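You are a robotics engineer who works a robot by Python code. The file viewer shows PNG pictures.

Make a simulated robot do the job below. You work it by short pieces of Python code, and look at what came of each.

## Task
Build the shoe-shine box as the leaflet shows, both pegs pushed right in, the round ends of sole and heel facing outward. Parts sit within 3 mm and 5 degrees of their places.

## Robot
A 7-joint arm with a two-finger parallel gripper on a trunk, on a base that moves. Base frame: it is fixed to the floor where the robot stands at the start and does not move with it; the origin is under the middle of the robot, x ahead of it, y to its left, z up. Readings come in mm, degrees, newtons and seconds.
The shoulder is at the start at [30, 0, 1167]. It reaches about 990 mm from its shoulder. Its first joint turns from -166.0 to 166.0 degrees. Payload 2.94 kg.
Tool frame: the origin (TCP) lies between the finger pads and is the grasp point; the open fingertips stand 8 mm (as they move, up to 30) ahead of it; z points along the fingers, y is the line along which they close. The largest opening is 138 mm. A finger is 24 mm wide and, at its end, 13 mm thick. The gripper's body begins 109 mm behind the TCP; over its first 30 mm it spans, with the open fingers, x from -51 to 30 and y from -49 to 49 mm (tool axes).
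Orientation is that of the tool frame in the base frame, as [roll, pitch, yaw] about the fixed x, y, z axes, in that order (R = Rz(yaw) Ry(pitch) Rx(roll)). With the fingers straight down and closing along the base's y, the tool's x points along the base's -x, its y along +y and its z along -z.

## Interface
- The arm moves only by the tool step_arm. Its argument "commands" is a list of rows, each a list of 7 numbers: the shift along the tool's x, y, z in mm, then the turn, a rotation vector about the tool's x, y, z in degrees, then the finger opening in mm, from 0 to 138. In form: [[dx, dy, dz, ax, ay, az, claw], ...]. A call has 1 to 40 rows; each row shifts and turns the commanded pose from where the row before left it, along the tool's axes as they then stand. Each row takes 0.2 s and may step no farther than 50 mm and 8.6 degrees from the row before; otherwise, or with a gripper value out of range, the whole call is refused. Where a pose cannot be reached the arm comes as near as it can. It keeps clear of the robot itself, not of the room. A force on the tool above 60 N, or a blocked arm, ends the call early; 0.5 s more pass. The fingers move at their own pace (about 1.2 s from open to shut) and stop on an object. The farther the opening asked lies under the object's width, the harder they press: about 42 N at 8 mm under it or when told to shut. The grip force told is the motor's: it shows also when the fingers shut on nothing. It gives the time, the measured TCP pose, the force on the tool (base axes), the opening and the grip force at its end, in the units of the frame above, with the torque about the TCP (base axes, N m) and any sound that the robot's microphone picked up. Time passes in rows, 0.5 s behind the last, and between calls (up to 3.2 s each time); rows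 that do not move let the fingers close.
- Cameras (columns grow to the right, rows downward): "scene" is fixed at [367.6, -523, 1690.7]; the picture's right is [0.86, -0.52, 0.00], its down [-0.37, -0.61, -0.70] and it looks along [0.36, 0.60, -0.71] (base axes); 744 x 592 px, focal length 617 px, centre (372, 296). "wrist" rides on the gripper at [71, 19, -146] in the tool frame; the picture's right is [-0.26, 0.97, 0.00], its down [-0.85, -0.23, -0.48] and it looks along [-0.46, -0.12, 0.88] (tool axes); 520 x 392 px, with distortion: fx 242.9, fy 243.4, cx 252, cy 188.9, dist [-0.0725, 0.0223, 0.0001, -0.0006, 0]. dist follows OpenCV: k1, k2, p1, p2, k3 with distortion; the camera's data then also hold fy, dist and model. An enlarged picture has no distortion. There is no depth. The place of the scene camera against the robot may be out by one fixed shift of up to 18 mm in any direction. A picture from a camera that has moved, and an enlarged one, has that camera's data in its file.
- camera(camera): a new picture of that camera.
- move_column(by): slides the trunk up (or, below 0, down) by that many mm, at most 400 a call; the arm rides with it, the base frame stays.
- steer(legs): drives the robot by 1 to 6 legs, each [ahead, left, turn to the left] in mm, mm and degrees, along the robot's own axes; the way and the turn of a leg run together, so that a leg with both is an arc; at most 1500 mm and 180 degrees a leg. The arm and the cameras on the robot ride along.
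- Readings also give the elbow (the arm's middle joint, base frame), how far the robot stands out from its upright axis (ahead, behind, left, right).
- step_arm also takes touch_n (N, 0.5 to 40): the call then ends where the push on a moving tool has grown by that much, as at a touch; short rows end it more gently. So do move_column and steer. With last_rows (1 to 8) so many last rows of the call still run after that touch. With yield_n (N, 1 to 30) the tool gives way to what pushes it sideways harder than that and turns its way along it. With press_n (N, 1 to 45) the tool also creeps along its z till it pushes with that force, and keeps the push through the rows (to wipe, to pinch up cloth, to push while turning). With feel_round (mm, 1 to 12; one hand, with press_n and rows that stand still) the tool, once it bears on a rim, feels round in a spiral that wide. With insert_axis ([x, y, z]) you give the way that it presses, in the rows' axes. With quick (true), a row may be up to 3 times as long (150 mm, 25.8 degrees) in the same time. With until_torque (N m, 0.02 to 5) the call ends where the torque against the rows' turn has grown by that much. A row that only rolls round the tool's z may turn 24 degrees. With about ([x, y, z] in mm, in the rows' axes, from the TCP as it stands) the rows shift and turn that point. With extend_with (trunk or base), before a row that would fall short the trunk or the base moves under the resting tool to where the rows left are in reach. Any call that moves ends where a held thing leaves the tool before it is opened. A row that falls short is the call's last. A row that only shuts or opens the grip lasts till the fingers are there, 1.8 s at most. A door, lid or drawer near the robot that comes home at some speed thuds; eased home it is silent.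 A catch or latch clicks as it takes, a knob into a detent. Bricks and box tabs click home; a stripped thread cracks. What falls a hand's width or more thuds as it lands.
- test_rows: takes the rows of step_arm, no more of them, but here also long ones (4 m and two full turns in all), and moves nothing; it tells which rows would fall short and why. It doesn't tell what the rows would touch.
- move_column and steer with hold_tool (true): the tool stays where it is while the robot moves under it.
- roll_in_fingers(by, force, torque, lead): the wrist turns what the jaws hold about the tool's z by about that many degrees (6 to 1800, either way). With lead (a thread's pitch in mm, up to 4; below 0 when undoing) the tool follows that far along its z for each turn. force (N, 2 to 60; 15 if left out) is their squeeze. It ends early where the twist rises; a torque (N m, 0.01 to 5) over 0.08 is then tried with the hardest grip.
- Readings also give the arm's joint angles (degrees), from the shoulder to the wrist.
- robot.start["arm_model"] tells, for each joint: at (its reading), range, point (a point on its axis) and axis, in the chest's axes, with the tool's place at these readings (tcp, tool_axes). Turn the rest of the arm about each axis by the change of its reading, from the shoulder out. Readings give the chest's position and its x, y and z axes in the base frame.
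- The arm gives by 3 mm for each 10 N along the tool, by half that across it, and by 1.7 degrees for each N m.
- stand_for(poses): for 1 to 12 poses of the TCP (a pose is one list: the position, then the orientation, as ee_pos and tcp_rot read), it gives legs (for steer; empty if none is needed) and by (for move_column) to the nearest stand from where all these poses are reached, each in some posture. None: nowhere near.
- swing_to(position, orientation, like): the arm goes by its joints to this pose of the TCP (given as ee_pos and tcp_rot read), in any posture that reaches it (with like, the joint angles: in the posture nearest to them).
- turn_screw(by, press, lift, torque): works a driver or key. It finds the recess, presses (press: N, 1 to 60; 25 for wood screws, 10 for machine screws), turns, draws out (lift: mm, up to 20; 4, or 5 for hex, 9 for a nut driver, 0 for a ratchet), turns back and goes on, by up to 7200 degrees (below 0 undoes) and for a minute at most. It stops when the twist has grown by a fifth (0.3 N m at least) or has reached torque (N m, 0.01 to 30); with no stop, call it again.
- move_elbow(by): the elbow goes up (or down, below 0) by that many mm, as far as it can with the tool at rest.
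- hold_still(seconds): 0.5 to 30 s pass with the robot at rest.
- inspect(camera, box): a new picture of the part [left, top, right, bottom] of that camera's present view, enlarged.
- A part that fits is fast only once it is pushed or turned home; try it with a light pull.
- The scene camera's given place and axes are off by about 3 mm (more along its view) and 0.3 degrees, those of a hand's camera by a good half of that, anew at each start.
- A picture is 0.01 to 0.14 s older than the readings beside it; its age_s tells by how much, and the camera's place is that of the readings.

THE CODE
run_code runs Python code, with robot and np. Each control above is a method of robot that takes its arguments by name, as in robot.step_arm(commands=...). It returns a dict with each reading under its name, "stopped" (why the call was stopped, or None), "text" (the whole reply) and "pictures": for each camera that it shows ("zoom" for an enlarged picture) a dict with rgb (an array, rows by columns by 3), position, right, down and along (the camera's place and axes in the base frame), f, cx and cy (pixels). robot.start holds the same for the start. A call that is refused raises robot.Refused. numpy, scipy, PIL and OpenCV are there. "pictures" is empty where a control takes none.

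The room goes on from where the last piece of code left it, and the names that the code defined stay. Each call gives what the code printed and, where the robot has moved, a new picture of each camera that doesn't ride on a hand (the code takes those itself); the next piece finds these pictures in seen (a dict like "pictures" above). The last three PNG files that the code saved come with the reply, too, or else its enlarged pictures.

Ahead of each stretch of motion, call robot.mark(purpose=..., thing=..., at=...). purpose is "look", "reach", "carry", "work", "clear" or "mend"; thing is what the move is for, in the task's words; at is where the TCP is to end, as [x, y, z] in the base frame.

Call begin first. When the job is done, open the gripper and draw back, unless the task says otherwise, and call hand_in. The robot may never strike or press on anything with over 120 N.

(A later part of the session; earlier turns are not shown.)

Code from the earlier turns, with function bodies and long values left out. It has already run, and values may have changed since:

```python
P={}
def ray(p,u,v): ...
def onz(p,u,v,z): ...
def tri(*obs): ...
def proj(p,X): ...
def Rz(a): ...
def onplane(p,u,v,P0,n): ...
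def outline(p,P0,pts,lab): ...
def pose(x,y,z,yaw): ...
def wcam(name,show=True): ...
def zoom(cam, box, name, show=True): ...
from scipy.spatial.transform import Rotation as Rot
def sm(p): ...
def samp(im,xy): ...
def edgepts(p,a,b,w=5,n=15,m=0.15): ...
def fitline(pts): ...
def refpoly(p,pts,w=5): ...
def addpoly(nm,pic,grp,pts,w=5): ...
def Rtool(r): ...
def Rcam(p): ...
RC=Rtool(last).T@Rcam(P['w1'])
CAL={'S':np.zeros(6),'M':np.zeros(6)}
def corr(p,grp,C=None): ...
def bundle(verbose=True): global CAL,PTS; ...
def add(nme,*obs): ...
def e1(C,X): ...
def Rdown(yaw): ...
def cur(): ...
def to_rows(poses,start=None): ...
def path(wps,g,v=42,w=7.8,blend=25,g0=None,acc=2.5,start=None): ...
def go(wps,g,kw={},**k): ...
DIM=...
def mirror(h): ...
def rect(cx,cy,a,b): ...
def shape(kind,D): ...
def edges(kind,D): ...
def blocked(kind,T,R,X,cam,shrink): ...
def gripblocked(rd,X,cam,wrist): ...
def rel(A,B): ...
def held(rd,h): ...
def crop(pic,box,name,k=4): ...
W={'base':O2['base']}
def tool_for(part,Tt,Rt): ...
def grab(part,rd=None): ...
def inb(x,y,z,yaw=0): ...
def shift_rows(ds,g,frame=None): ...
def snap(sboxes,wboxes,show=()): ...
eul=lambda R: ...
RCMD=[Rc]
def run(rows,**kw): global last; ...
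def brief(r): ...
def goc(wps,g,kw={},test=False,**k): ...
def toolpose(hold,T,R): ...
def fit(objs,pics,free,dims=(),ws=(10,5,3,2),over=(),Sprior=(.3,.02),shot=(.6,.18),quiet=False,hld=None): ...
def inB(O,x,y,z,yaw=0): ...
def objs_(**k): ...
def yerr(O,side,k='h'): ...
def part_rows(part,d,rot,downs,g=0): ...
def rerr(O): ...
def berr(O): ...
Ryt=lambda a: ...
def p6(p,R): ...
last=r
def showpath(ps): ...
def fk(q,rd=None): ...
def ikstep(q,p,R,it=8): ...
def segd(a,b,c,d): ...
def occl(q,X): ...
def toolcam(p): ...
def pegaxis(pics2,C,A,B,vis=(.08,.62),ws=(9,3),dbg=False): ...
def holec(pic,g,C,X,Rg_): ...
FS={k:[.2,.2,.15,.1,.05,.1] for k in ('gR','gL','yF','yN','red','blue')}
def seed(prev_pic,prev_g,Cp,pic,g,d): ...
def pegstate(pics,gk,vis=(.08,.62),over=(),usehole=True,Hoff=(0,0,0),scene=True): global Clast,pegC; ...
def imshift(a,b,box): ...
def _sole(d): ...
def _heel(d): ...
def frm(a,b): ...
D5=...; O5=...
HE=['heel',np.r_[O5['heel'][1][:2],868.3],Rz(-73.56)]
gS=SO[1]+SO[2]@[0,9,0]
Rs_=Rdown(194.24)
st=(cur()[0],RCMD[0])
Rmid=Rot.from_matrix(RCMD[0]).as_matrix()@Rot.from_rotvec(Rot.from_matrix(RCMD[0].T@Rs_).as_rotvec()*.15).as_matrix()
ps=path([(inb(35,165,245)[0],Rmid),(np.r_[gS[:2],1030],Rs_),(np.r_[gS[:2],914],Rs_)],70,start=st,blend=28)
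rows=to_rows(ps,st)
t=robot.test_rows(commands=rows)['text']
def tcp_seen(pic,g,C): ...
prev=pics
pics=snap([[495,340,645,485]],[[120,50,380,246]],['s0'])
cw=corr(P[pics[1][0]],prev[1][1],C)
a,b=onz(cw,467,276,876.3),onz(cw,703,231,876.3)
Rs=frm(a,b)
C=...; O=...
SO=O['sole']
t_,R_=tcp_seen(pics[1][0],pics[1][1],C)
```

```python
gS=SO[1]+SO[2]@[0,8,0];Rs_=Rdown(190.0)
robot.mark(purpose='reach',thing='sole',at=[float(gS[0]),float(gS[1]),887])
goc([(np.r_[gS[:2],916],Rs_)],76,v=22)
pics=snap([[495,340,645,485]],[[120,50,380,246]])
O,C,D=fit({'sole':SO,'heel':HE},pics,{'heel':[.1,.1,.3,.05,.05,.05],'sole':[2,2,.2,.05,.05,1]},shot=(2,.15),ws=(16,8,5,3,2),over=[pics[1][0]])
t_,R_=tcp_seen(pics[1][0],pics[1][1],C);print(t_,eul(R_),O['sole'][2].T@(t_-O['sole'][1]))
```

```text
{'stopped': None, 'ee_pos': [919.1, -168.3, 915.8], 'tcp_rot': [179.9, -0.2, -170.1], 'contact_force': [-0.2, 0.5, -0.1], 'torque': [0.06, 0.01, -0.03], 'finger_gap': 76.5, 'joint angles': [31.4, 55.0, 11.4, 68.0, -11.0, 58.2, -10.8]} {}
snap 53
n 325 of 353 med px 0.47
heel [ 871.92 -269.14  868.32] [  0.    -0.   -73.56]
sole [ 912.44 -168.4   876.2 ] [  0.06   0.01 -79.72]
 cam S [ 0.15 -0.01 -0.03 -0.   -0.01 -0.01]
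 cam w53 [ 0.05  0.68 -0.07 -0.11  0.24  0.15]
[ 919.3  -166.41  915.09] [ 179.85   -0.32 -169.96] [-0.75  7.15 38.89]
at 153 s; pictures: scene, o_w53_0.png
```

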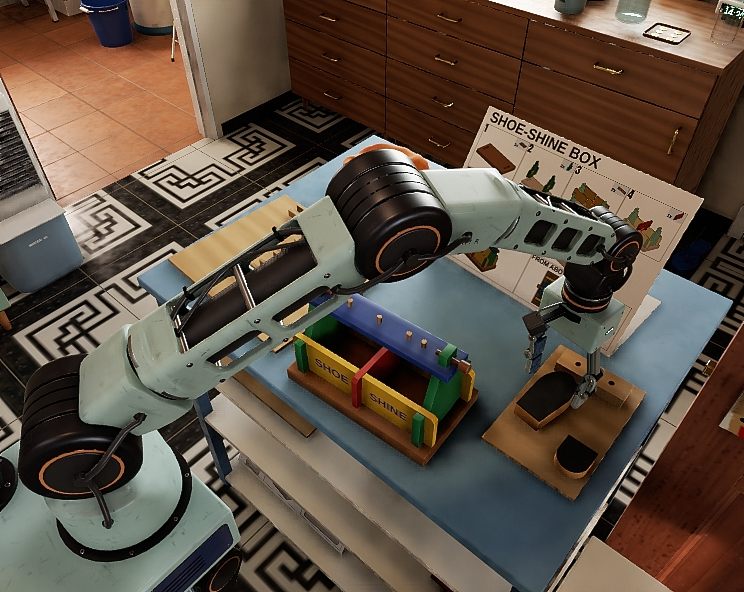

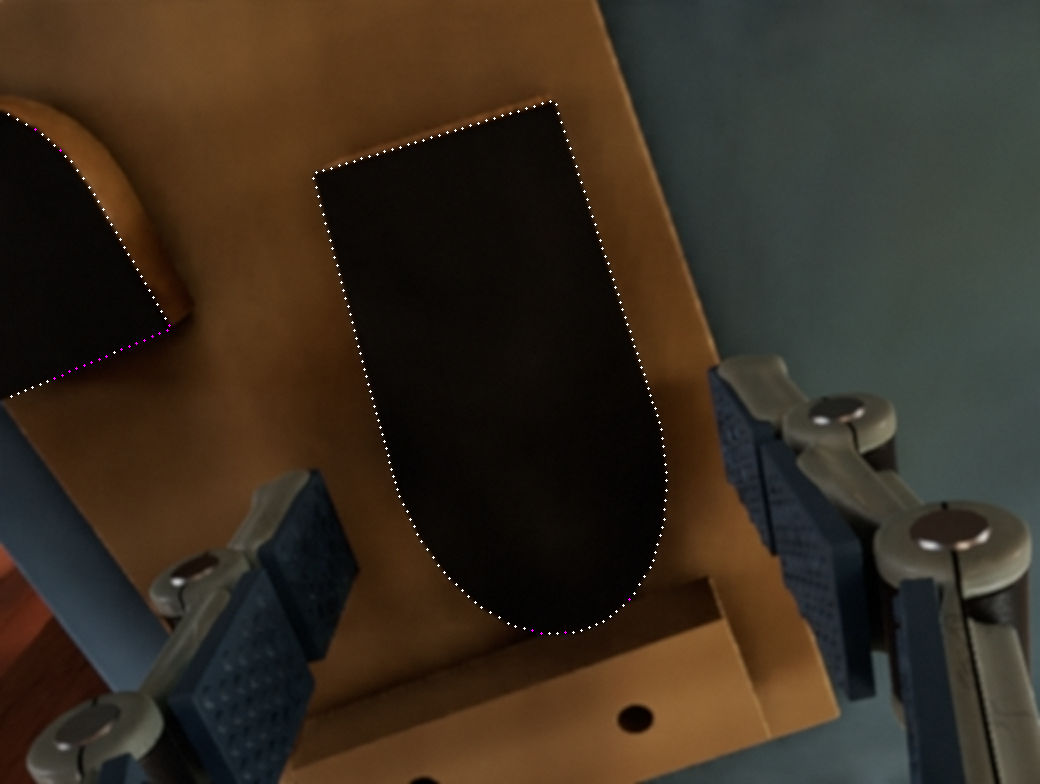

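```python
SO=O['sole']
goc([(cur()[0]+[0,0,-29.5],None)],70,v=20)
run([[0,0,0,0,0,0,40]])
pics=snap([[495,340,645,485]],[[120,40,380,236]])
O,C,D=fit({'sole':SO,'heel':HE},pics,{'heel':[.1,.1,.3,.05,.05,.05],'sole':[2,2,.2,.05,.05,1]},shot=(2,.15),ws=(16,8,5,3,2),over=[pics[1][0]])
hold=grab(O['sole']);print(hold[0],eul(hold[1]))
c=corr(P[pics[1][0]],pics[1][1],C);holdC=(Rcam(c).T@(O['sole'][1]-c['position']),Rcam(c).T@O['sole'][2])
```

```text
{'stopped': None, 'ee_pos': [920.8, -167.4, 886.2], 'tcp_rot': [179.9, -0.2, -170.1], 'contact_force': [-0.2, -0.8, 0.3], 'torque': [-0.01, -0.01, -0.02], 'finger_gap': 70.2, 'joint angles': [31.2, 57.9, 11.0, 67.7, -11.2, 55.6, -10.7]} {}
{'stopped': None, 'ee_pos': [920.9, -167.4, 886.0], 'tcp_rot': [179.9, -0.2, -170.0], 'contact_force': [0.5, -0.5, 1.1], 'torque': [-0.04, 0.0, 0.0], 'finger_gap': 57.6, 'joint angles': [31.2, 57.9, 11.0, 67.7, -11.2, 55.6, -10.7]} {'mean force': [0.23, 0.1, 0.36]}
snap 54
n 297 of 319 med px 0.46
heel [ 871.92 -269.14  868.19] [ -0.    -0.   -73.55]
sole [ 912.25 -169.27  876.27] [  0.11   0.02 -80.12]
 cam S [ 0.14 -0.03 -0.04 -0.   -0.   -0.01]
 cam w54 [ 0.54 -0.12 -0.05 -0.17  0.3   0.17]
[ 8.81 -0.35  9.76] [-179.69    0.07  -89.88]
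at 154 s; pictures: scene, o_w54_0.png
```

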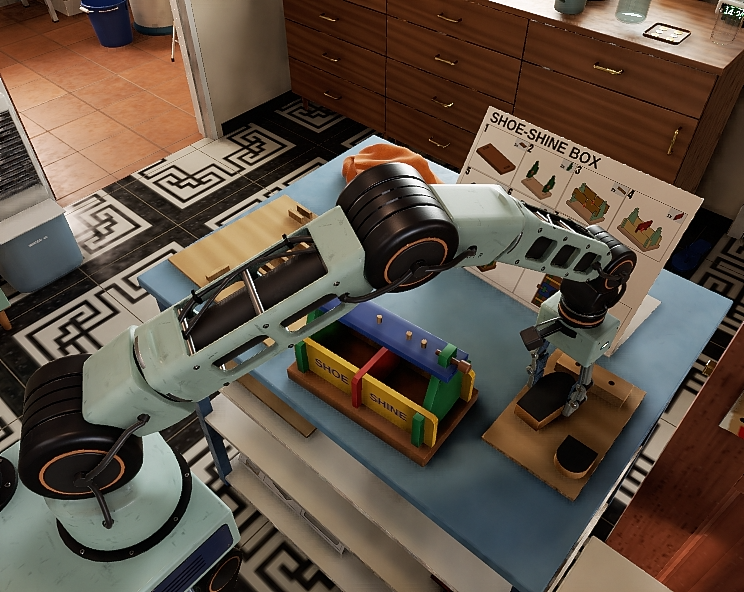

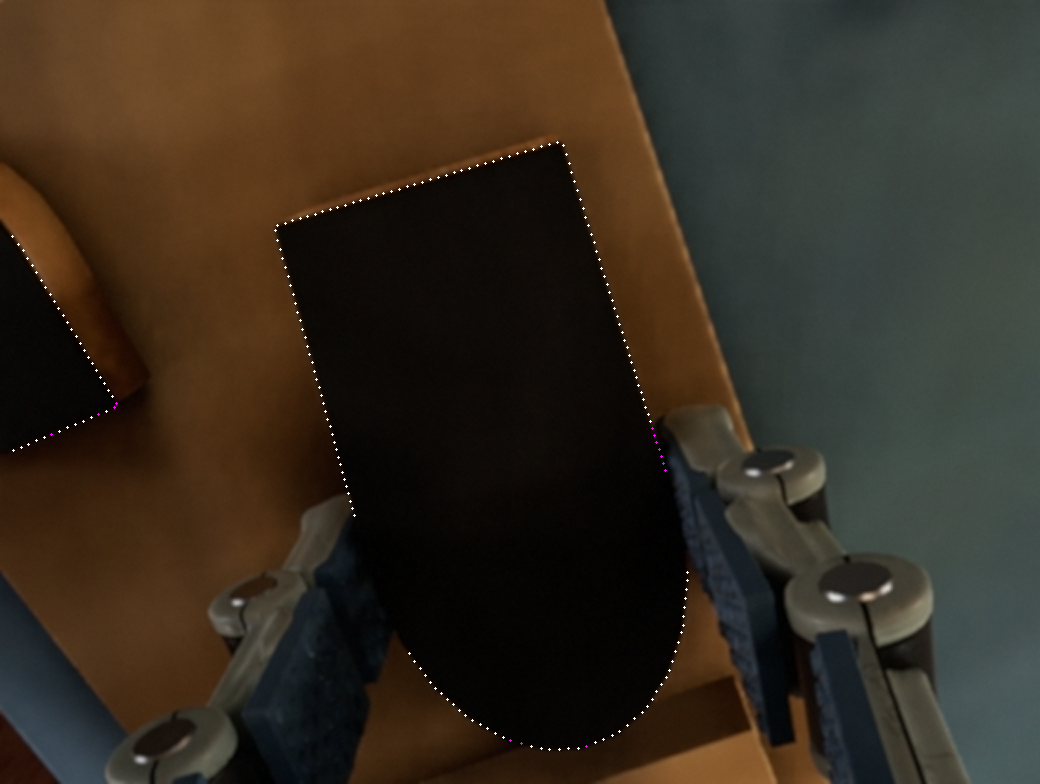

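```python
def onbar(x,y,z): b=W['blue'];return b[1]+Rz(21.58)@np.array([x,y,z],float),Rz(21.58)
tp=toolpose(hold,*onbar(0,33,46));print(tp[0],eul(tp[1]))
robot.mark(purpose='carry',thing='sole',at=[float(tp[0][0]),float(tp[0][1]),1041])
p0=cur()[0]
goc([(p0+[0,0,50],None),(inb(75,-150,235)[0],Rdown(240)),(tp[0]+[0,0,32],tp[1]),tp],40,test=True,v=36,blend=20)
SB5=[[295,255,480,400],[310,255,434,354]];WB5=[[120,40,380,236],[100,0,380,210],[170,170,370,320]]
pics=snap(SB5,WB5,['s0'])
def heldfit(pics,kind,y0,over=()):
    O,C,D=fit(objs_(h=[kind,*held(last,hold)]),pics,FS,quiet=True,shot=(1.5,.2),ws=(18,10,5,3))
    wp=[p for p in pics if p[1]!='S'][0];CAL[wp[1]]=C[wp[1]];c=corr(P[wp[0]],wp[1],C)
    h=[kind,c['position']+Rcam(c)@holdC[0],Rcam(c)@holdC[1]];a=rel(O['blue'],h);print('cam',C[wp[1]],'by hand',a[0]-[0,y0,0],a[1])
    O,C,D=fit({**O,'h':h},pics,{**FS,'h':[1,1,.5,.5,.3,.5]},quiet=True,ws=(7,4,3,2),over=over)
    a=rel(O['blue'],O['h']);print('seen',a[0]-[0,y0,0],a[1],'blue',O['blue'][1],eul(O['blue'][2]));return O,C
O,C=heldfit(pics,'sole',33,over=[pics[1][0],pics[3][0]])
```

```text
[ 684.04   38.34 1060.37] [179.92  -0.31 -68.3 ]
18 every row is in reach
{'stopped': None, 'ee_pos': [684.1, 37.5, 1060.9], 'tcp_rot': [179.8, -0.1, -68.5], 'contact_force': [1.3, -0.2, -1.1], 'torque': [0.0, 0.01, 0.0], 'finger_gap': 57.6, 'joint angles': [38.6, 15.1, 44.5, 114.8, -13.1, 55.3, -81.0]} {}
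snap 55
cam [ 0.51 -1.56 -0.44  0.1   0.06 -0.11] by hand [-1.16  0.65 47.33] [ 0.55  0.37 -0.03]
seen [-1.32  0.46 47.54] [ 1.04 -0.57  0.13] blue [ 699.66   -0.8  1004.51] [-0.22 -0.02 21.44]
at 158 s; pictures: scene, s55_0.png, o_s55_1.png, o_w55_1.png
```

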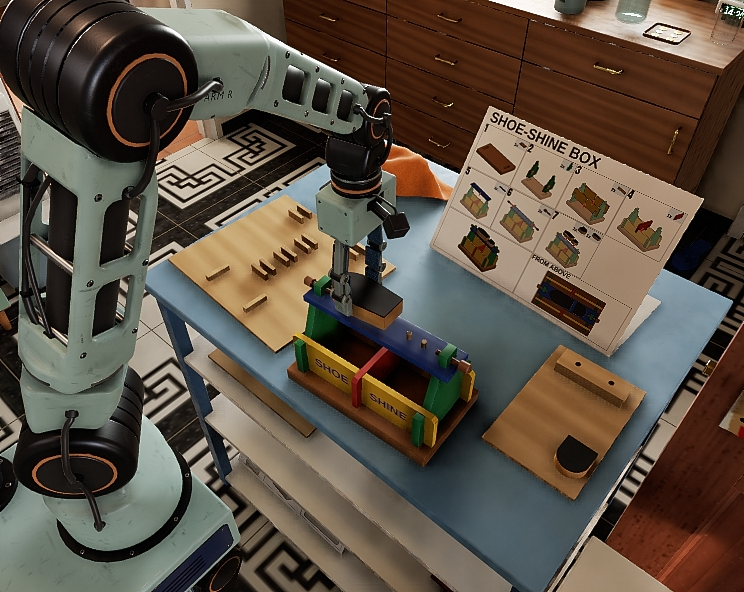

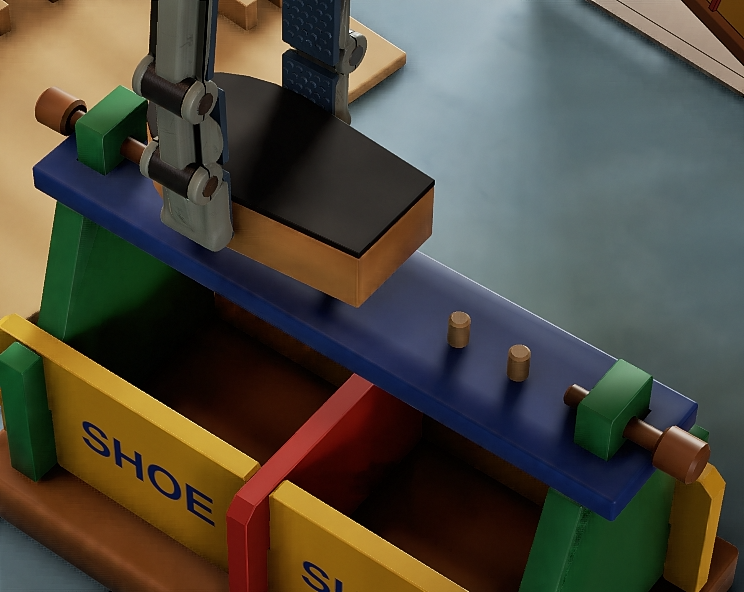

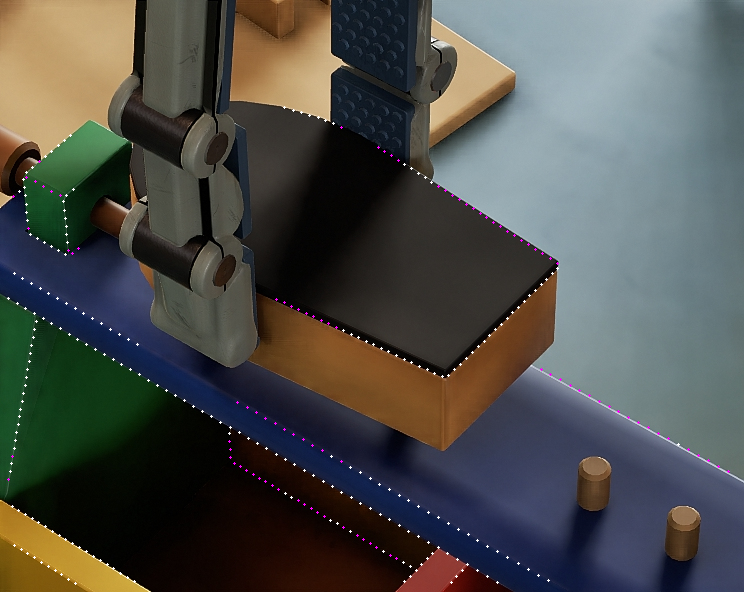

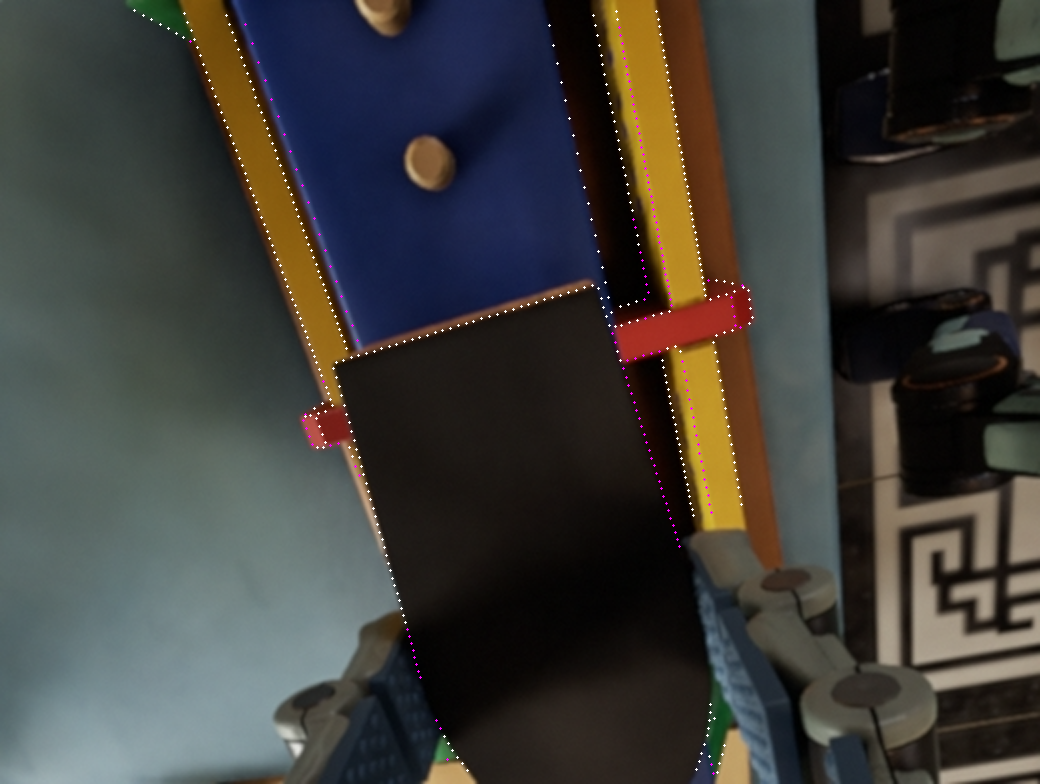

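```python
cs=corr(P['s55_1'],'S',C);cw=corr(P['w55_1'],'w55',C);b=O['blue']
for nme,a,c in [('pin1',(595,466),(427,158)),('pin0',(684,515),(380,3)),('near bottom',(445,451),(590,280)),('near top',(446,376),(598,285)),('far top',(557,266),(335,362))]:
    X,e=tri((cs,*a),(cw,*c));print(nme,b[2].T@(X-b[1]),e)
X=tri((cs,445,451),(cw,590,280))[0];print('far bottom',b[2].T@(onz(cs,554,342,X[2])-b[1]))
crop('w55_1',(320,120,640,380),'c1',3)
```

```text
pin1 [  0.22 -48.88  12.13] [0.19, 0.19]
pin0 [  1.16 -73.53  10.31] [0.41, 0.41]
near bottom [-24.   -21.54  20.51] [0.03, 0.03]
near top [-24.4  -21.74  47.3 ] [0.08, 0.08]
far top [ 21.09 -21.58  47.22] [0.33, 0.33]
far bottom [ 20.98 -21.33  20.5 ]
at 158 s; pictures: c1.png
```

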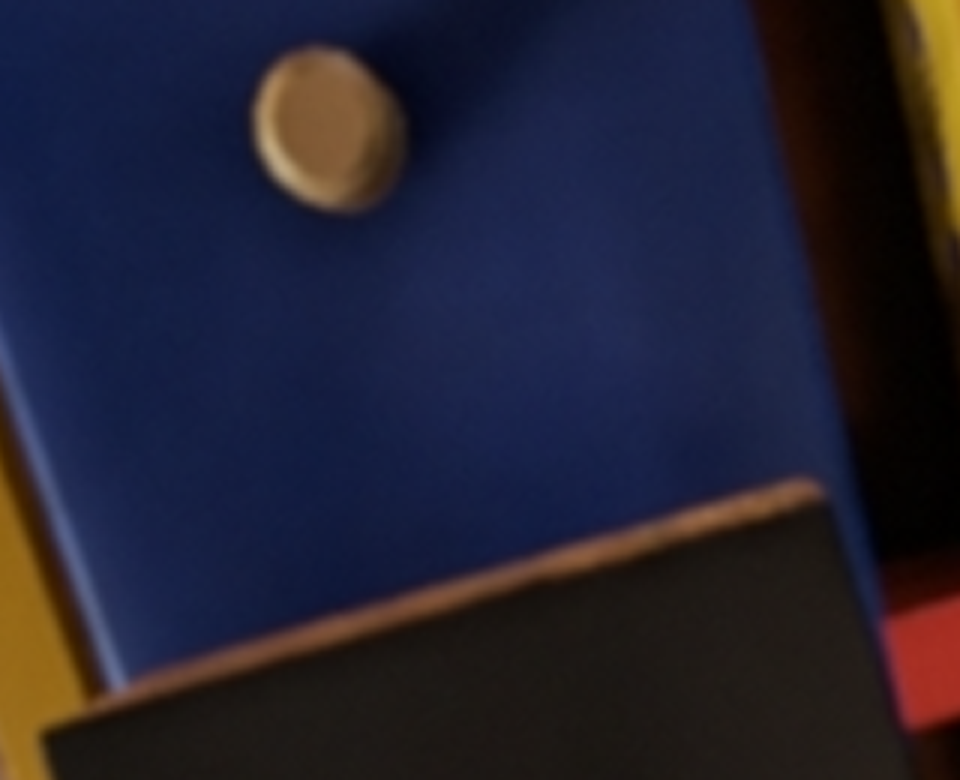

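```python
hold=grab(O['h'])
r=run(shift_rows([(1.0,-.6,-2.5),(.3,-.1,-2.5),(0,0,-1.5)],40),touch_n=3)
pics=snap(SB5,WB5)
O,C=heldfit(pics,'sole',33,over=[pics[1][0]])
print(imshift('w55_1',pics[3][0],(380,115,476,211)),imshift('s55_1',pics[1][0],(400,230,600,470)))
```

```text
{'stopped': None, 'ee_pos': [684.9, 37.2, 1054.7], 'tcp_rot': [179.8, -0.2, -68.5], 'contact_force': [0.0, 0.5, -0.9], 'torque': [0.01, -0.03, -0.01], 'finger_gap': 57.6, 'joint angles': [38.2, 16.0, 44.1, 115.2, -13.9, 54.4, -80.5]} {}
snap 56
cam [ 0.52 -0.99 -0.81  0.17  0.03  0.01] by hand [-0.51 -0.76 40.32] [ 0.55  0.3  -0.16]
seen [-0.47 -0.77 40.58] [ 1.19 -0.28  0.11] blue [ 699.67   -0.82 1004.5 ] [-0.22 -0.02 21.43]
((1.4037550901608142, 4.106315827765641), 1.0072622559964657) ((5.873058985614378, 20.130439621789904), 0.7095216770172119)
at 159 s; pictures: scene, o_s56_1.png
```

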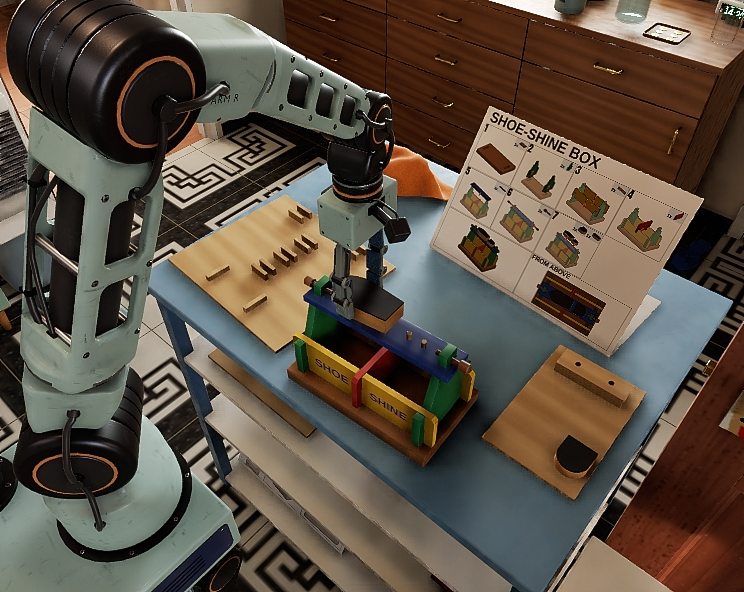

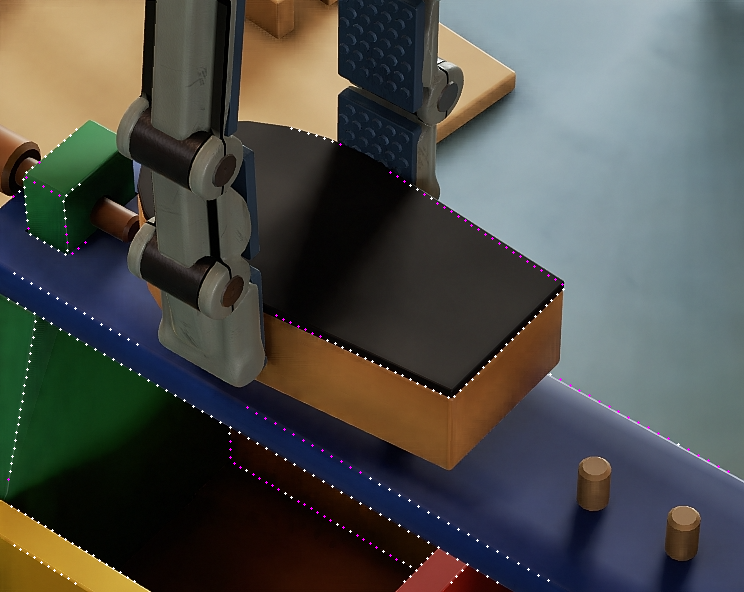

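```python
hold=grab(O['h'])
r=run(shift_rows([(.5,.3,-1)]+[(0,0,-z) for z in [1,1,1,1.5,2,2,2,2,2,2,2]],40),touch_n=9)
pics=snap(SB5,WB5)
O,C=heldfit(pics,'sole',33,over=[pics[1][0]])
```

```text
{'stopped': "stopped in row 12: the force on the tool changed by as much as was asked; the commanded pose now lies on the row's line, as far along as the tool got", 'ee_pos': [685.8, 36.3, 1042.5], 'tcp_rot': [179.8, -0.1, -68.5], 'contact_force': [-2.1, -0.6, 1.3], 'torque': [0.04, -0.02, 0.01], 'finger_gap': 57.6, 'joint angles': [37.3, 17.5, 43.3, 115.9, -15.3, 52.5, -79.4]} {}
snap 57
cam [-0.04 -0.56 -1.78  0.03 -0.   -0.08] by hand [ 0.38 -0.28 26.48] [ 0.49  0.3  -0.14]
seen [ 0.4  -0.15 26.46] [0.81 0.24 0.02] blue [ 699.79   -0.91 1004.7 ] [-0.04 -0.01 21.53]
at 162 s; pictures: scene, o_s57_1.png
```

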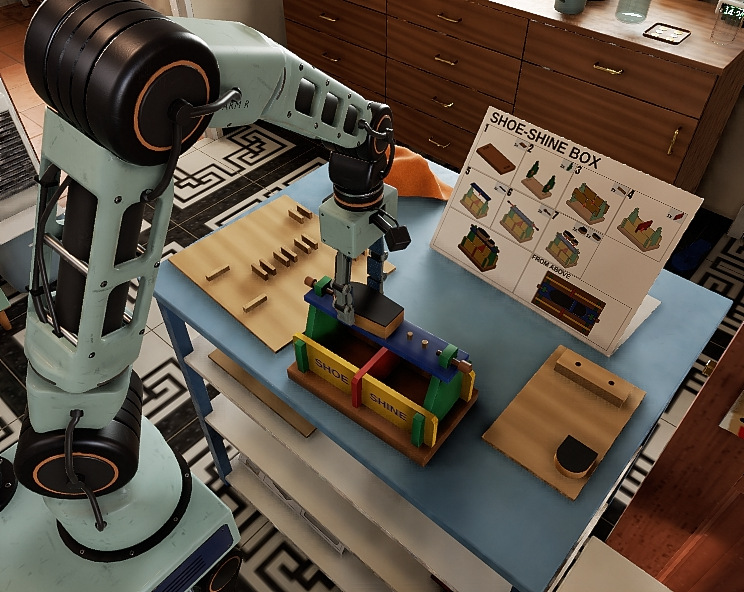

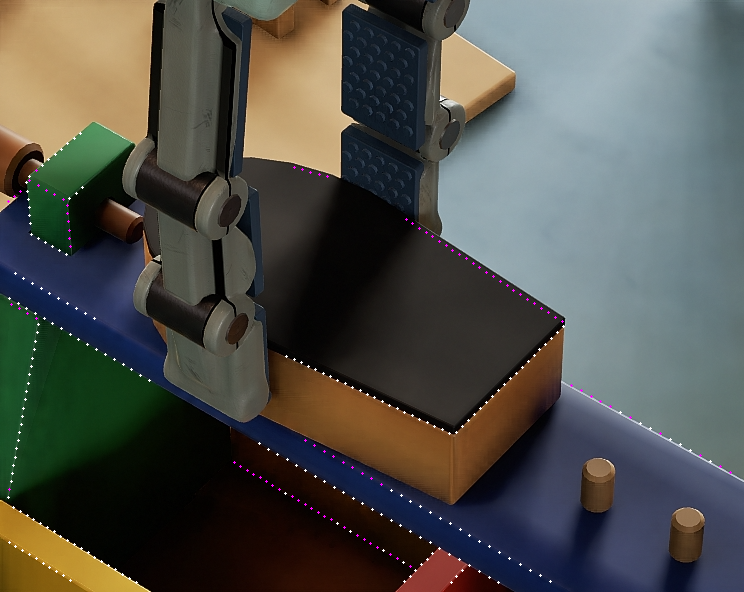

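```python
W['sole']=O['h']
robot.mark(purpose='clear',thing='sole',at=[685.8,36.3,1105])
run([[0,0,0,0,0,0,74]])
gH=HE[1]+HE[2]@[0,10,0];Rh_=Rdown(196.44)
robot.mark(purpose='reach',thing='heel',at=[float(gH[0]),float(gH[1]),884])
p0=cur()[0]
goc([(np.r_[p0[:2],1108],None),(np.r_[gH[:2],1075],Rh_),(np.r_[gH[:2],912],Rh_)],72,test=True,blend=28)
pics=snap([[495,380,625,485]],[[120,50,380,246]])
O,C,D=fit({'heel':HE},pics,{'heel':[2,2,.2,.05,.05,1]},shot=(1,.15),ws=(16,8,5,3,2),over=[pics[1][0],pics[0][0]])
t_,R_=tcp_seen(pics[1][0],pics[1][1],C);print(t_,eul(R_),O['heel'][2].T@(t_-O['heel'][1]))
```

```text
{'stopped': None, 'ee_pos': [685.8, 36.3, 1042.5], 'tcp_rot': [179.8, -0.1, -68.5], 'contact_force': [1.5, -1.3, -0.3], 'torque': [0.0, 0.02, -0.03], 'finger_gap': 74.2, 'joint angles': [37.3, 17.4, 43.3, 115.9, -15.3, 52.5, -79.4]} {'mean force': [-0.35, 0.04, 0.24]}
21 every row is in reach
{'stopped': None, 'ee_pos': [881.6, -265.5, 908.1], 'tcp_rot': [179.7, -0.2, -163.4], 'contact_force': [0.3, -0.9, -0.3], 'torque': [0.0, 0.01, 0.01], 'finger_gap': 71.2, 'joint angles': [42.4, 53.1, 12.8, 73.3, -12.3, 55.2, -26.0]} {}
snap 58
n 155 of 180 med px 0.25
heel [ 871.72 -268.99  868.32] [  0.01  -0.   -73.57]
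 cam S [ 0.    0.03  0.    0.   -0.    0.  ]
 cam w58 [ 0.01 -0.39 -0.6  -0.05  0.07  0.  ]
[ 881.72 -264.24  906.84] [ 179.58   -0.19 -163.34] [-1.73 10.94 38.51]
at 167 s; pictures: scene, o_w58_0.png, o_s58_0.png
```

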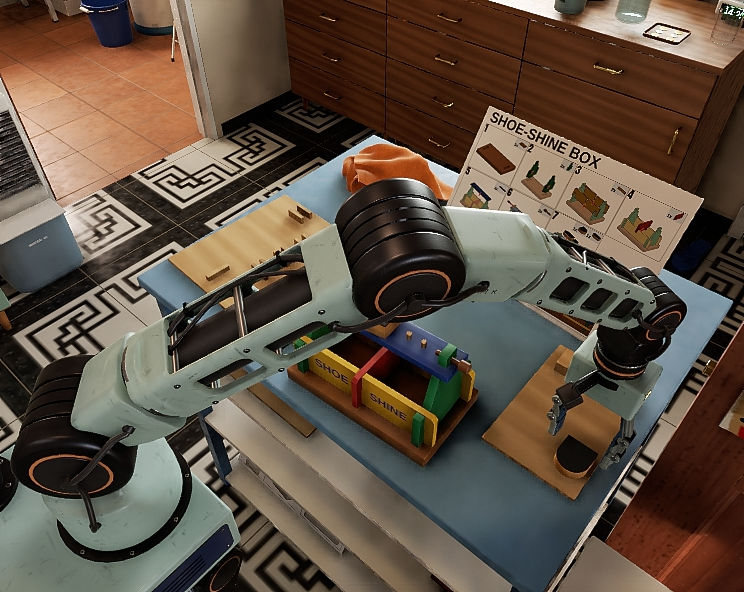

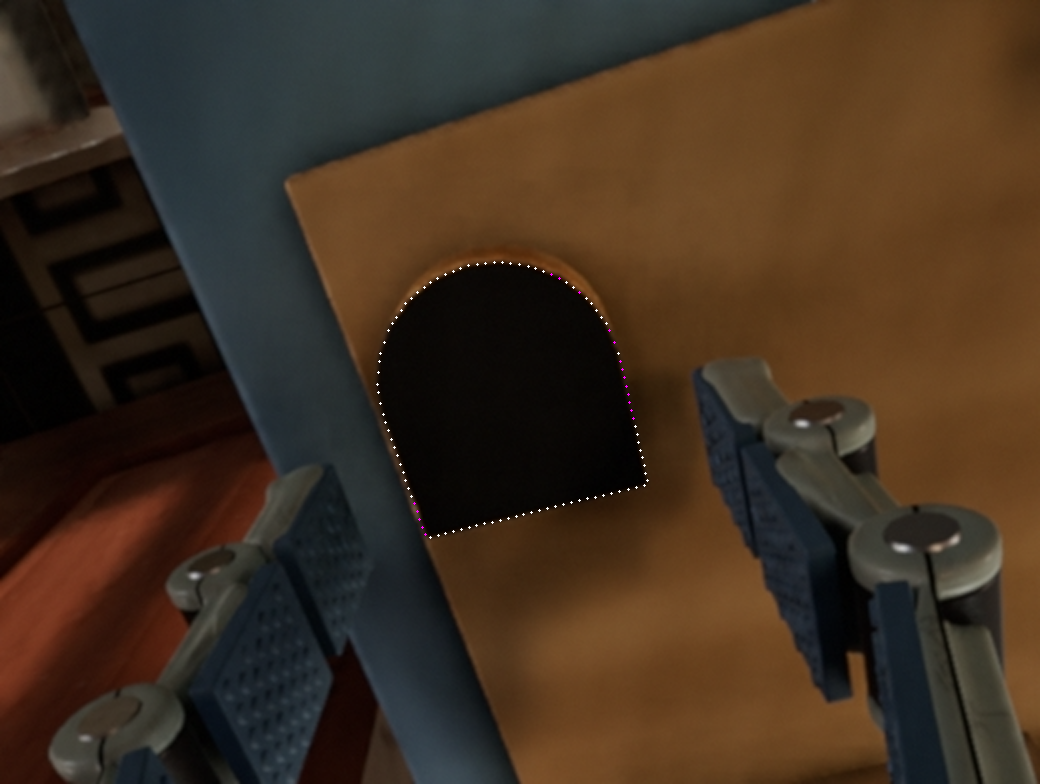

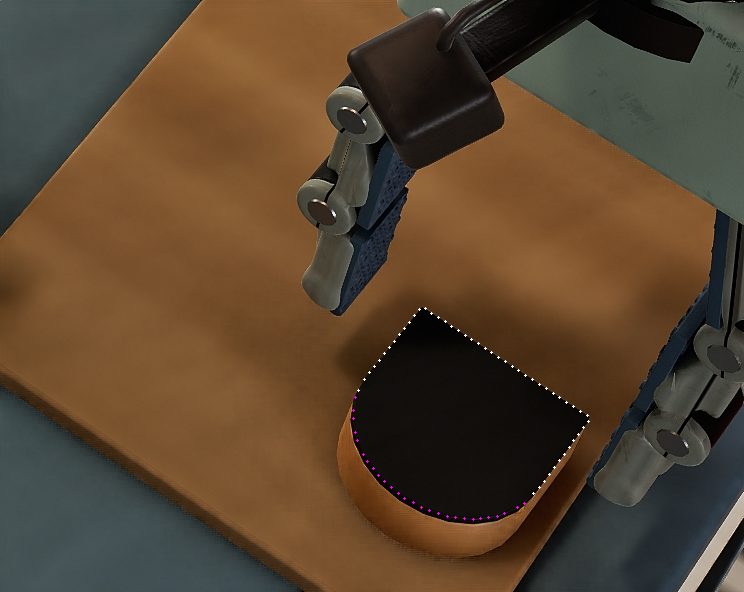

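```python
goc([(cur()[0]+HE[2]@[.8,-.5,-23],None)],64,v=20)
run([[0,0,0,0,0,0,34]])
pics=snap([[495,380,625,485]],[[120,50,380,246]])
O,C,D=fit({'heel':HE},pics,{'heel':[2,2,.2,.05,.05,1]},shot=(1,.15),ws=(16,8,5,3,2),over=[pics[1][0]])
hold=grab(O['heel']);print(hold[0],eul(hold[1]))
c=corr(P[pics[1][0]],pics[1][1],C);holdC=(Rcam(c).T@(O['heel'][1]-c['position']),Rcam(c).T@O['heel'][2])
assert 47<last['finger_gap']<52 and abs(hold[0][0]-10)<4 and abs(hold[0][1])<2
tp=toolpose(hold,*onbar(0,-61.8,38));print(tp[0],eul(tp[1]))
robot.mark(purpose='carry',thing='heel',at=[float(tp[0][0]),float(tp[0][1]),float(tp[0][2]-19)])
p0=cur()[0]
goc([(p0+[0,0,60],None),(inb(48,-215,238)[0],Rdown(240)),(tp[0]+W['base'][2]@[0,-8,42],tp[1]),tp],34,test=True,v=36,blend=18)
SB6=[[310,265,495,410],[365,285,489,384]]
pics=snap(SB6,WB5)
O,C=heldfit(pics,'heel',-61.8,over=[pics[1][0],pics[3][0]])
```

```text
{'stopped': None, 'ee_pos': [880.4, -268.5, 886.7], 'tcp_rot': [179.7, -0.2, -163.4], 'contact_force': [0.8, -0.7, 0.0], 'torque': [0.01, -0.02, 0.0], 'finger_gap': 64.2, 'joint angles': [42.3, 55.2, 12.4, 73.2, -12.6, 53.2, -26.1]} {}
{'stopped': None, 'ee_pos': [880.4, -268.6, 887.0], 'tcp_rot': [179.7, -0.2, -163.4], 'contact_force': [-0.2, 0.4, 0.8], 'torque': [-0.02, -0.02, 0.0], 'finger_gap': 49.7, 'joint angles': [42.3, 55.2, 12.4, 73.2, -12.6, 53.2, -26.1]} {'mean force': [0.05, -0.21, 0.25]}
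snap 59
n 102 of 120 med px 0.23
heel [ 870.81 -270.27  868.34] [  0.    -0.   -73.56]
 cam S [ 0.08  0.05  0.05  0.   -0.01  0.  ]
 cam w59 [-0.56 -0.28 -1.68 -0.02  0.12 -0.01]
[ 9.6   1.04 18.7 ] [-179.79    0.3   -89.84]
[ 719.97  -48.52 1061.31] [179.7   -0.2  -68.26]
18 every row is in reach
{'stopped': None, 'ee_pos': [720.3, -46.2, 1062.5], 'tcp_rot': [179.5, -0.2, -68.3], 'contact_force': [-0.2, -0.6, -1.0], 'torque': [0.01, 0.0, -0.02], 'finger_gap': 49.7, 'joint angles': [48.7, 18.3, 43.3, 111.1, -15.2, 56.8, -92.1]} {}
snap 60
cam [ 0.1  -0.26 -2.87  0.03 -0.01 -0.03] by hand [ 2.07  1.2  38.03] [ 0.07  0.16 -0.15]
seen [ 2.01  1.13 38.29] [ 0.19  0.24 -0.54] blue [ 699.5    -0.23 1004.67] [ 0.04 -0.02 21.6 ]
at 173 s; pictures: scene, o_w59_0.png, o_s60_1.png, o_w60_1.png
```

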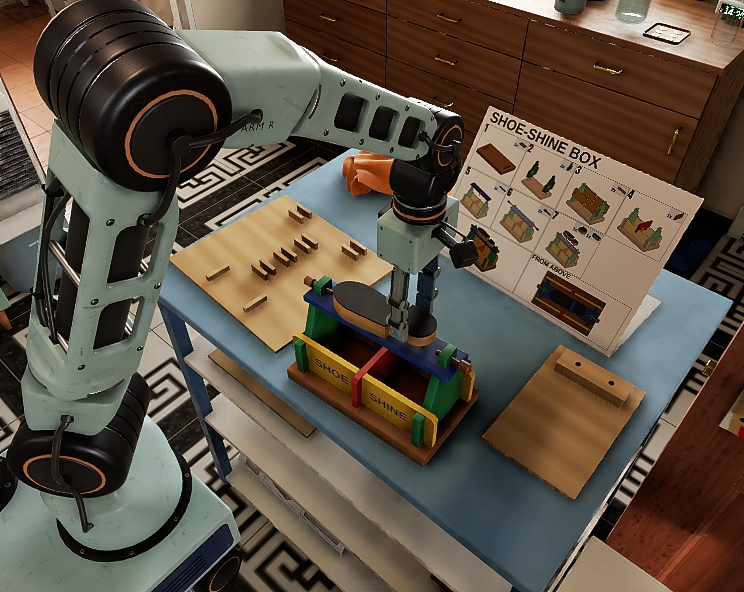

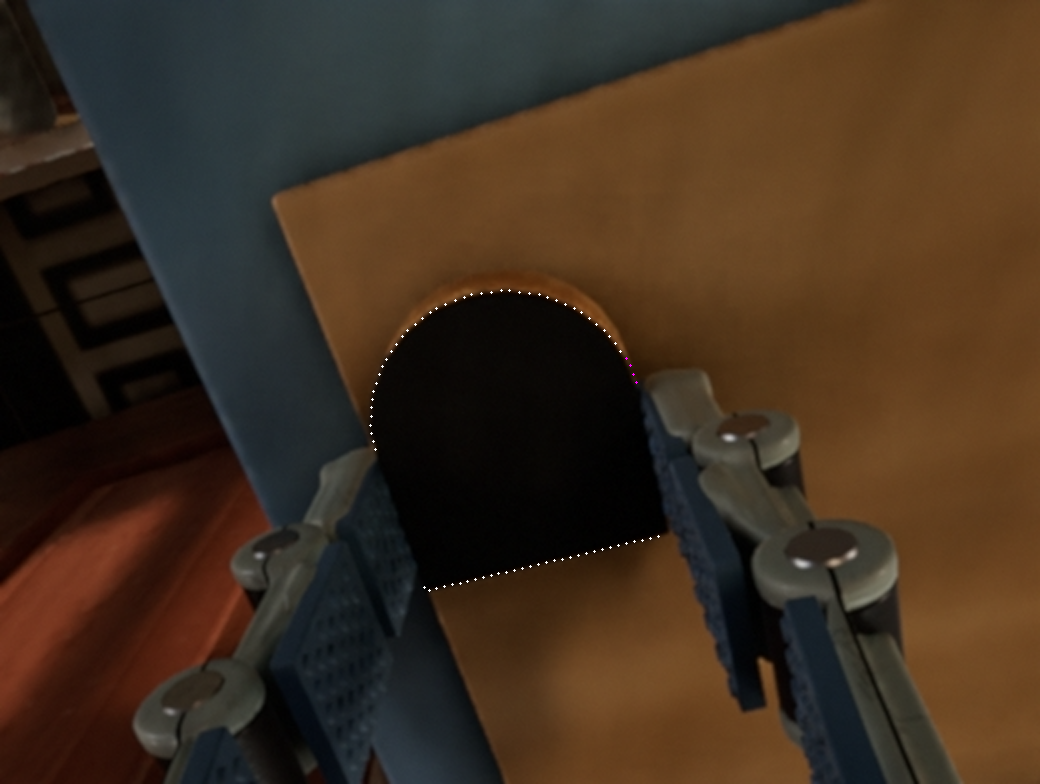

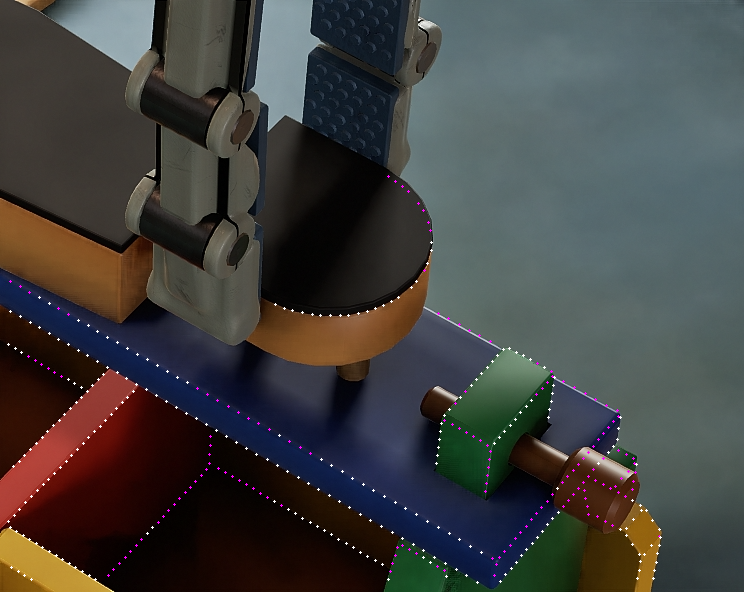

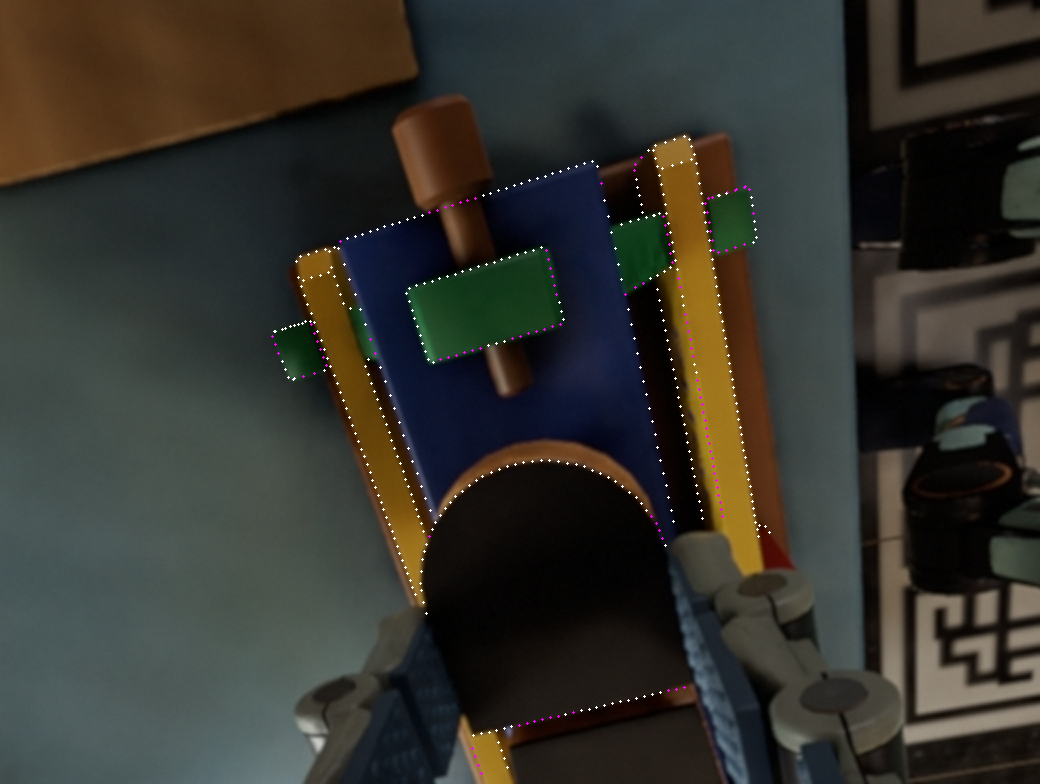

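```python
hold=grab(O['h'])
r=run(shift_rows([(-1.1,-.6,-2),(-.3,-.1,-2),(0,0,-1)],34),touch_n=3)
pics=snap(SB6,WB5)
O,C=heldfit(pics,'heel',-61.8,over=[pics[1][0]])
zoom('wrist',[180,15,280,90],'pegR')
```

```text
{'stopped': None, 'ee_pos': [719.4, -47.3, 1056.3], 'tcp_rot': [179.6, -0.2, -68.3], 'contact_force': [0.3, 0.1, 0.3], 'torque': [0.01, 0.0, 0.02], 'finger_gap': 49.7, 'joint angles': [48.6, 18.6, 43.0, 111.7, -15.6, 55.8, -91.9]} {}
snap 61
cam [ 0.7   0.09 -3.43 -0.12 -0.07  0.02] by hand [ 1.01  0.61 32.21] [-0.13  0.1  -0.04]
seen [ 0.98  0.57 32.56] [ 0.06  0.21 -0.26] blue [ 699.43   -0.18 1004.69] [ 0.09 -0.02 21.64]
at 174 s; pictures: scene, o_s61_1.png, pegR.png
```

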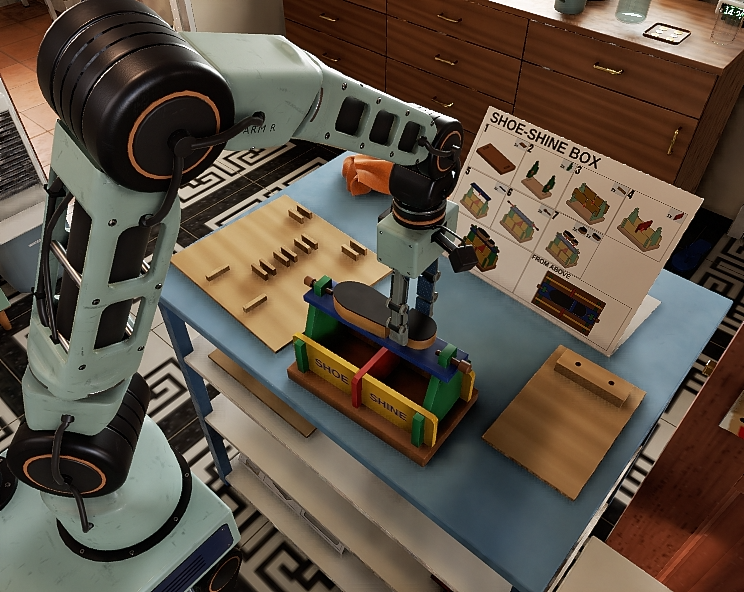

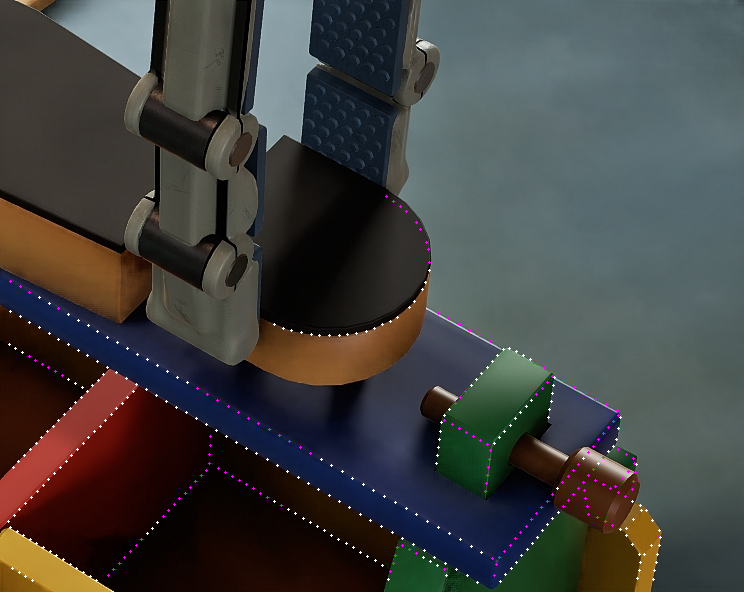

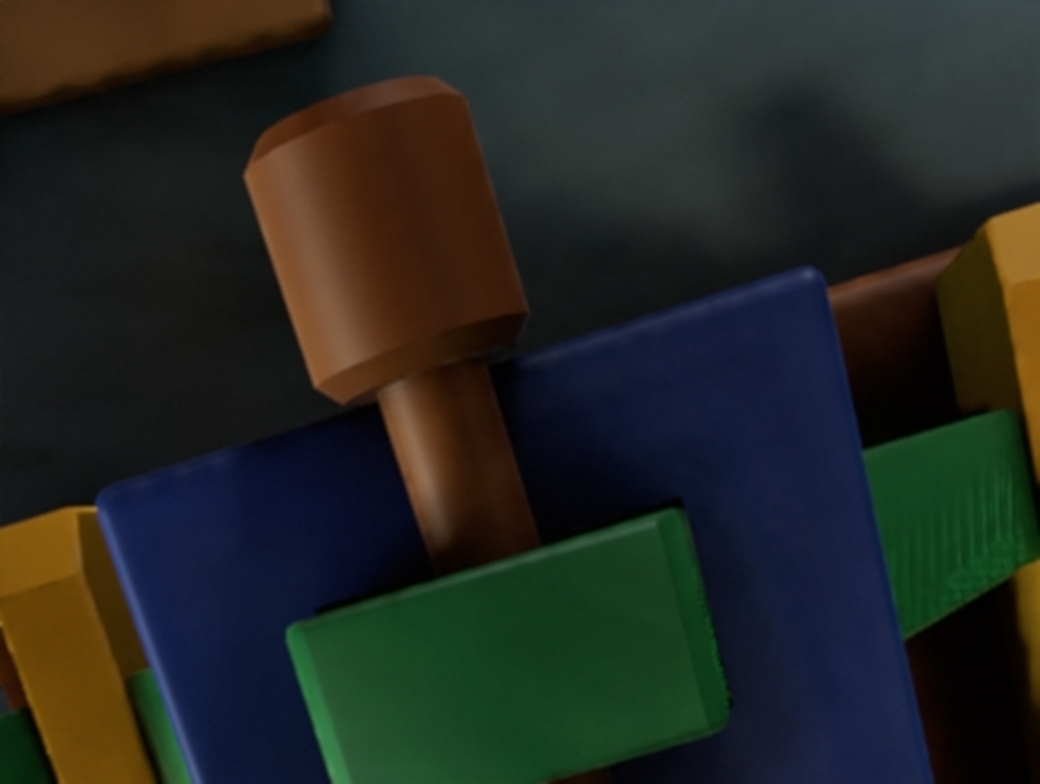

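```python
hold=grab(O['h'])
r=run(shift_rows([(-.95,-.5,-.8)]+[(0,0,-z) for z in [1,1,1,1.5,2,2,2,2,2,2,2]],34),touch_n=9)
pics=snap(SB6,WB5)
O,C=heldfit(pics,'heel',-61.8,over=[pics[1][0]])
```

```text
{'stopped': None, 'ee_pos': [719.4, -49.4, 1042.7], 'tcp_rot': [179.7, -0.2, -68.3], 'contact_force': [-0.9, -1.2, 9.4], 'torque': [-0.02, 0.01, 0.01], 'finger_gap': 49.7, 'joint angles': [47.9, 19.8, 42.2, 113.0, -16.8, 53.6, -90.9]} {}
snap 62
cam [ 0.57  0.25 -1.73 -0.09 -0.13 -0.07] by hand [-0.27  0.15 18.01] [-0.12  0.05  0.03]
seen [-0.29  0.16 18.09] [0.34 0.1  0.09] blue [ 699.23   -0.13 1004.65] [ 0.07 -0.02 21.47]
at 177 s; pictures: scene, o_s62_1.png
```

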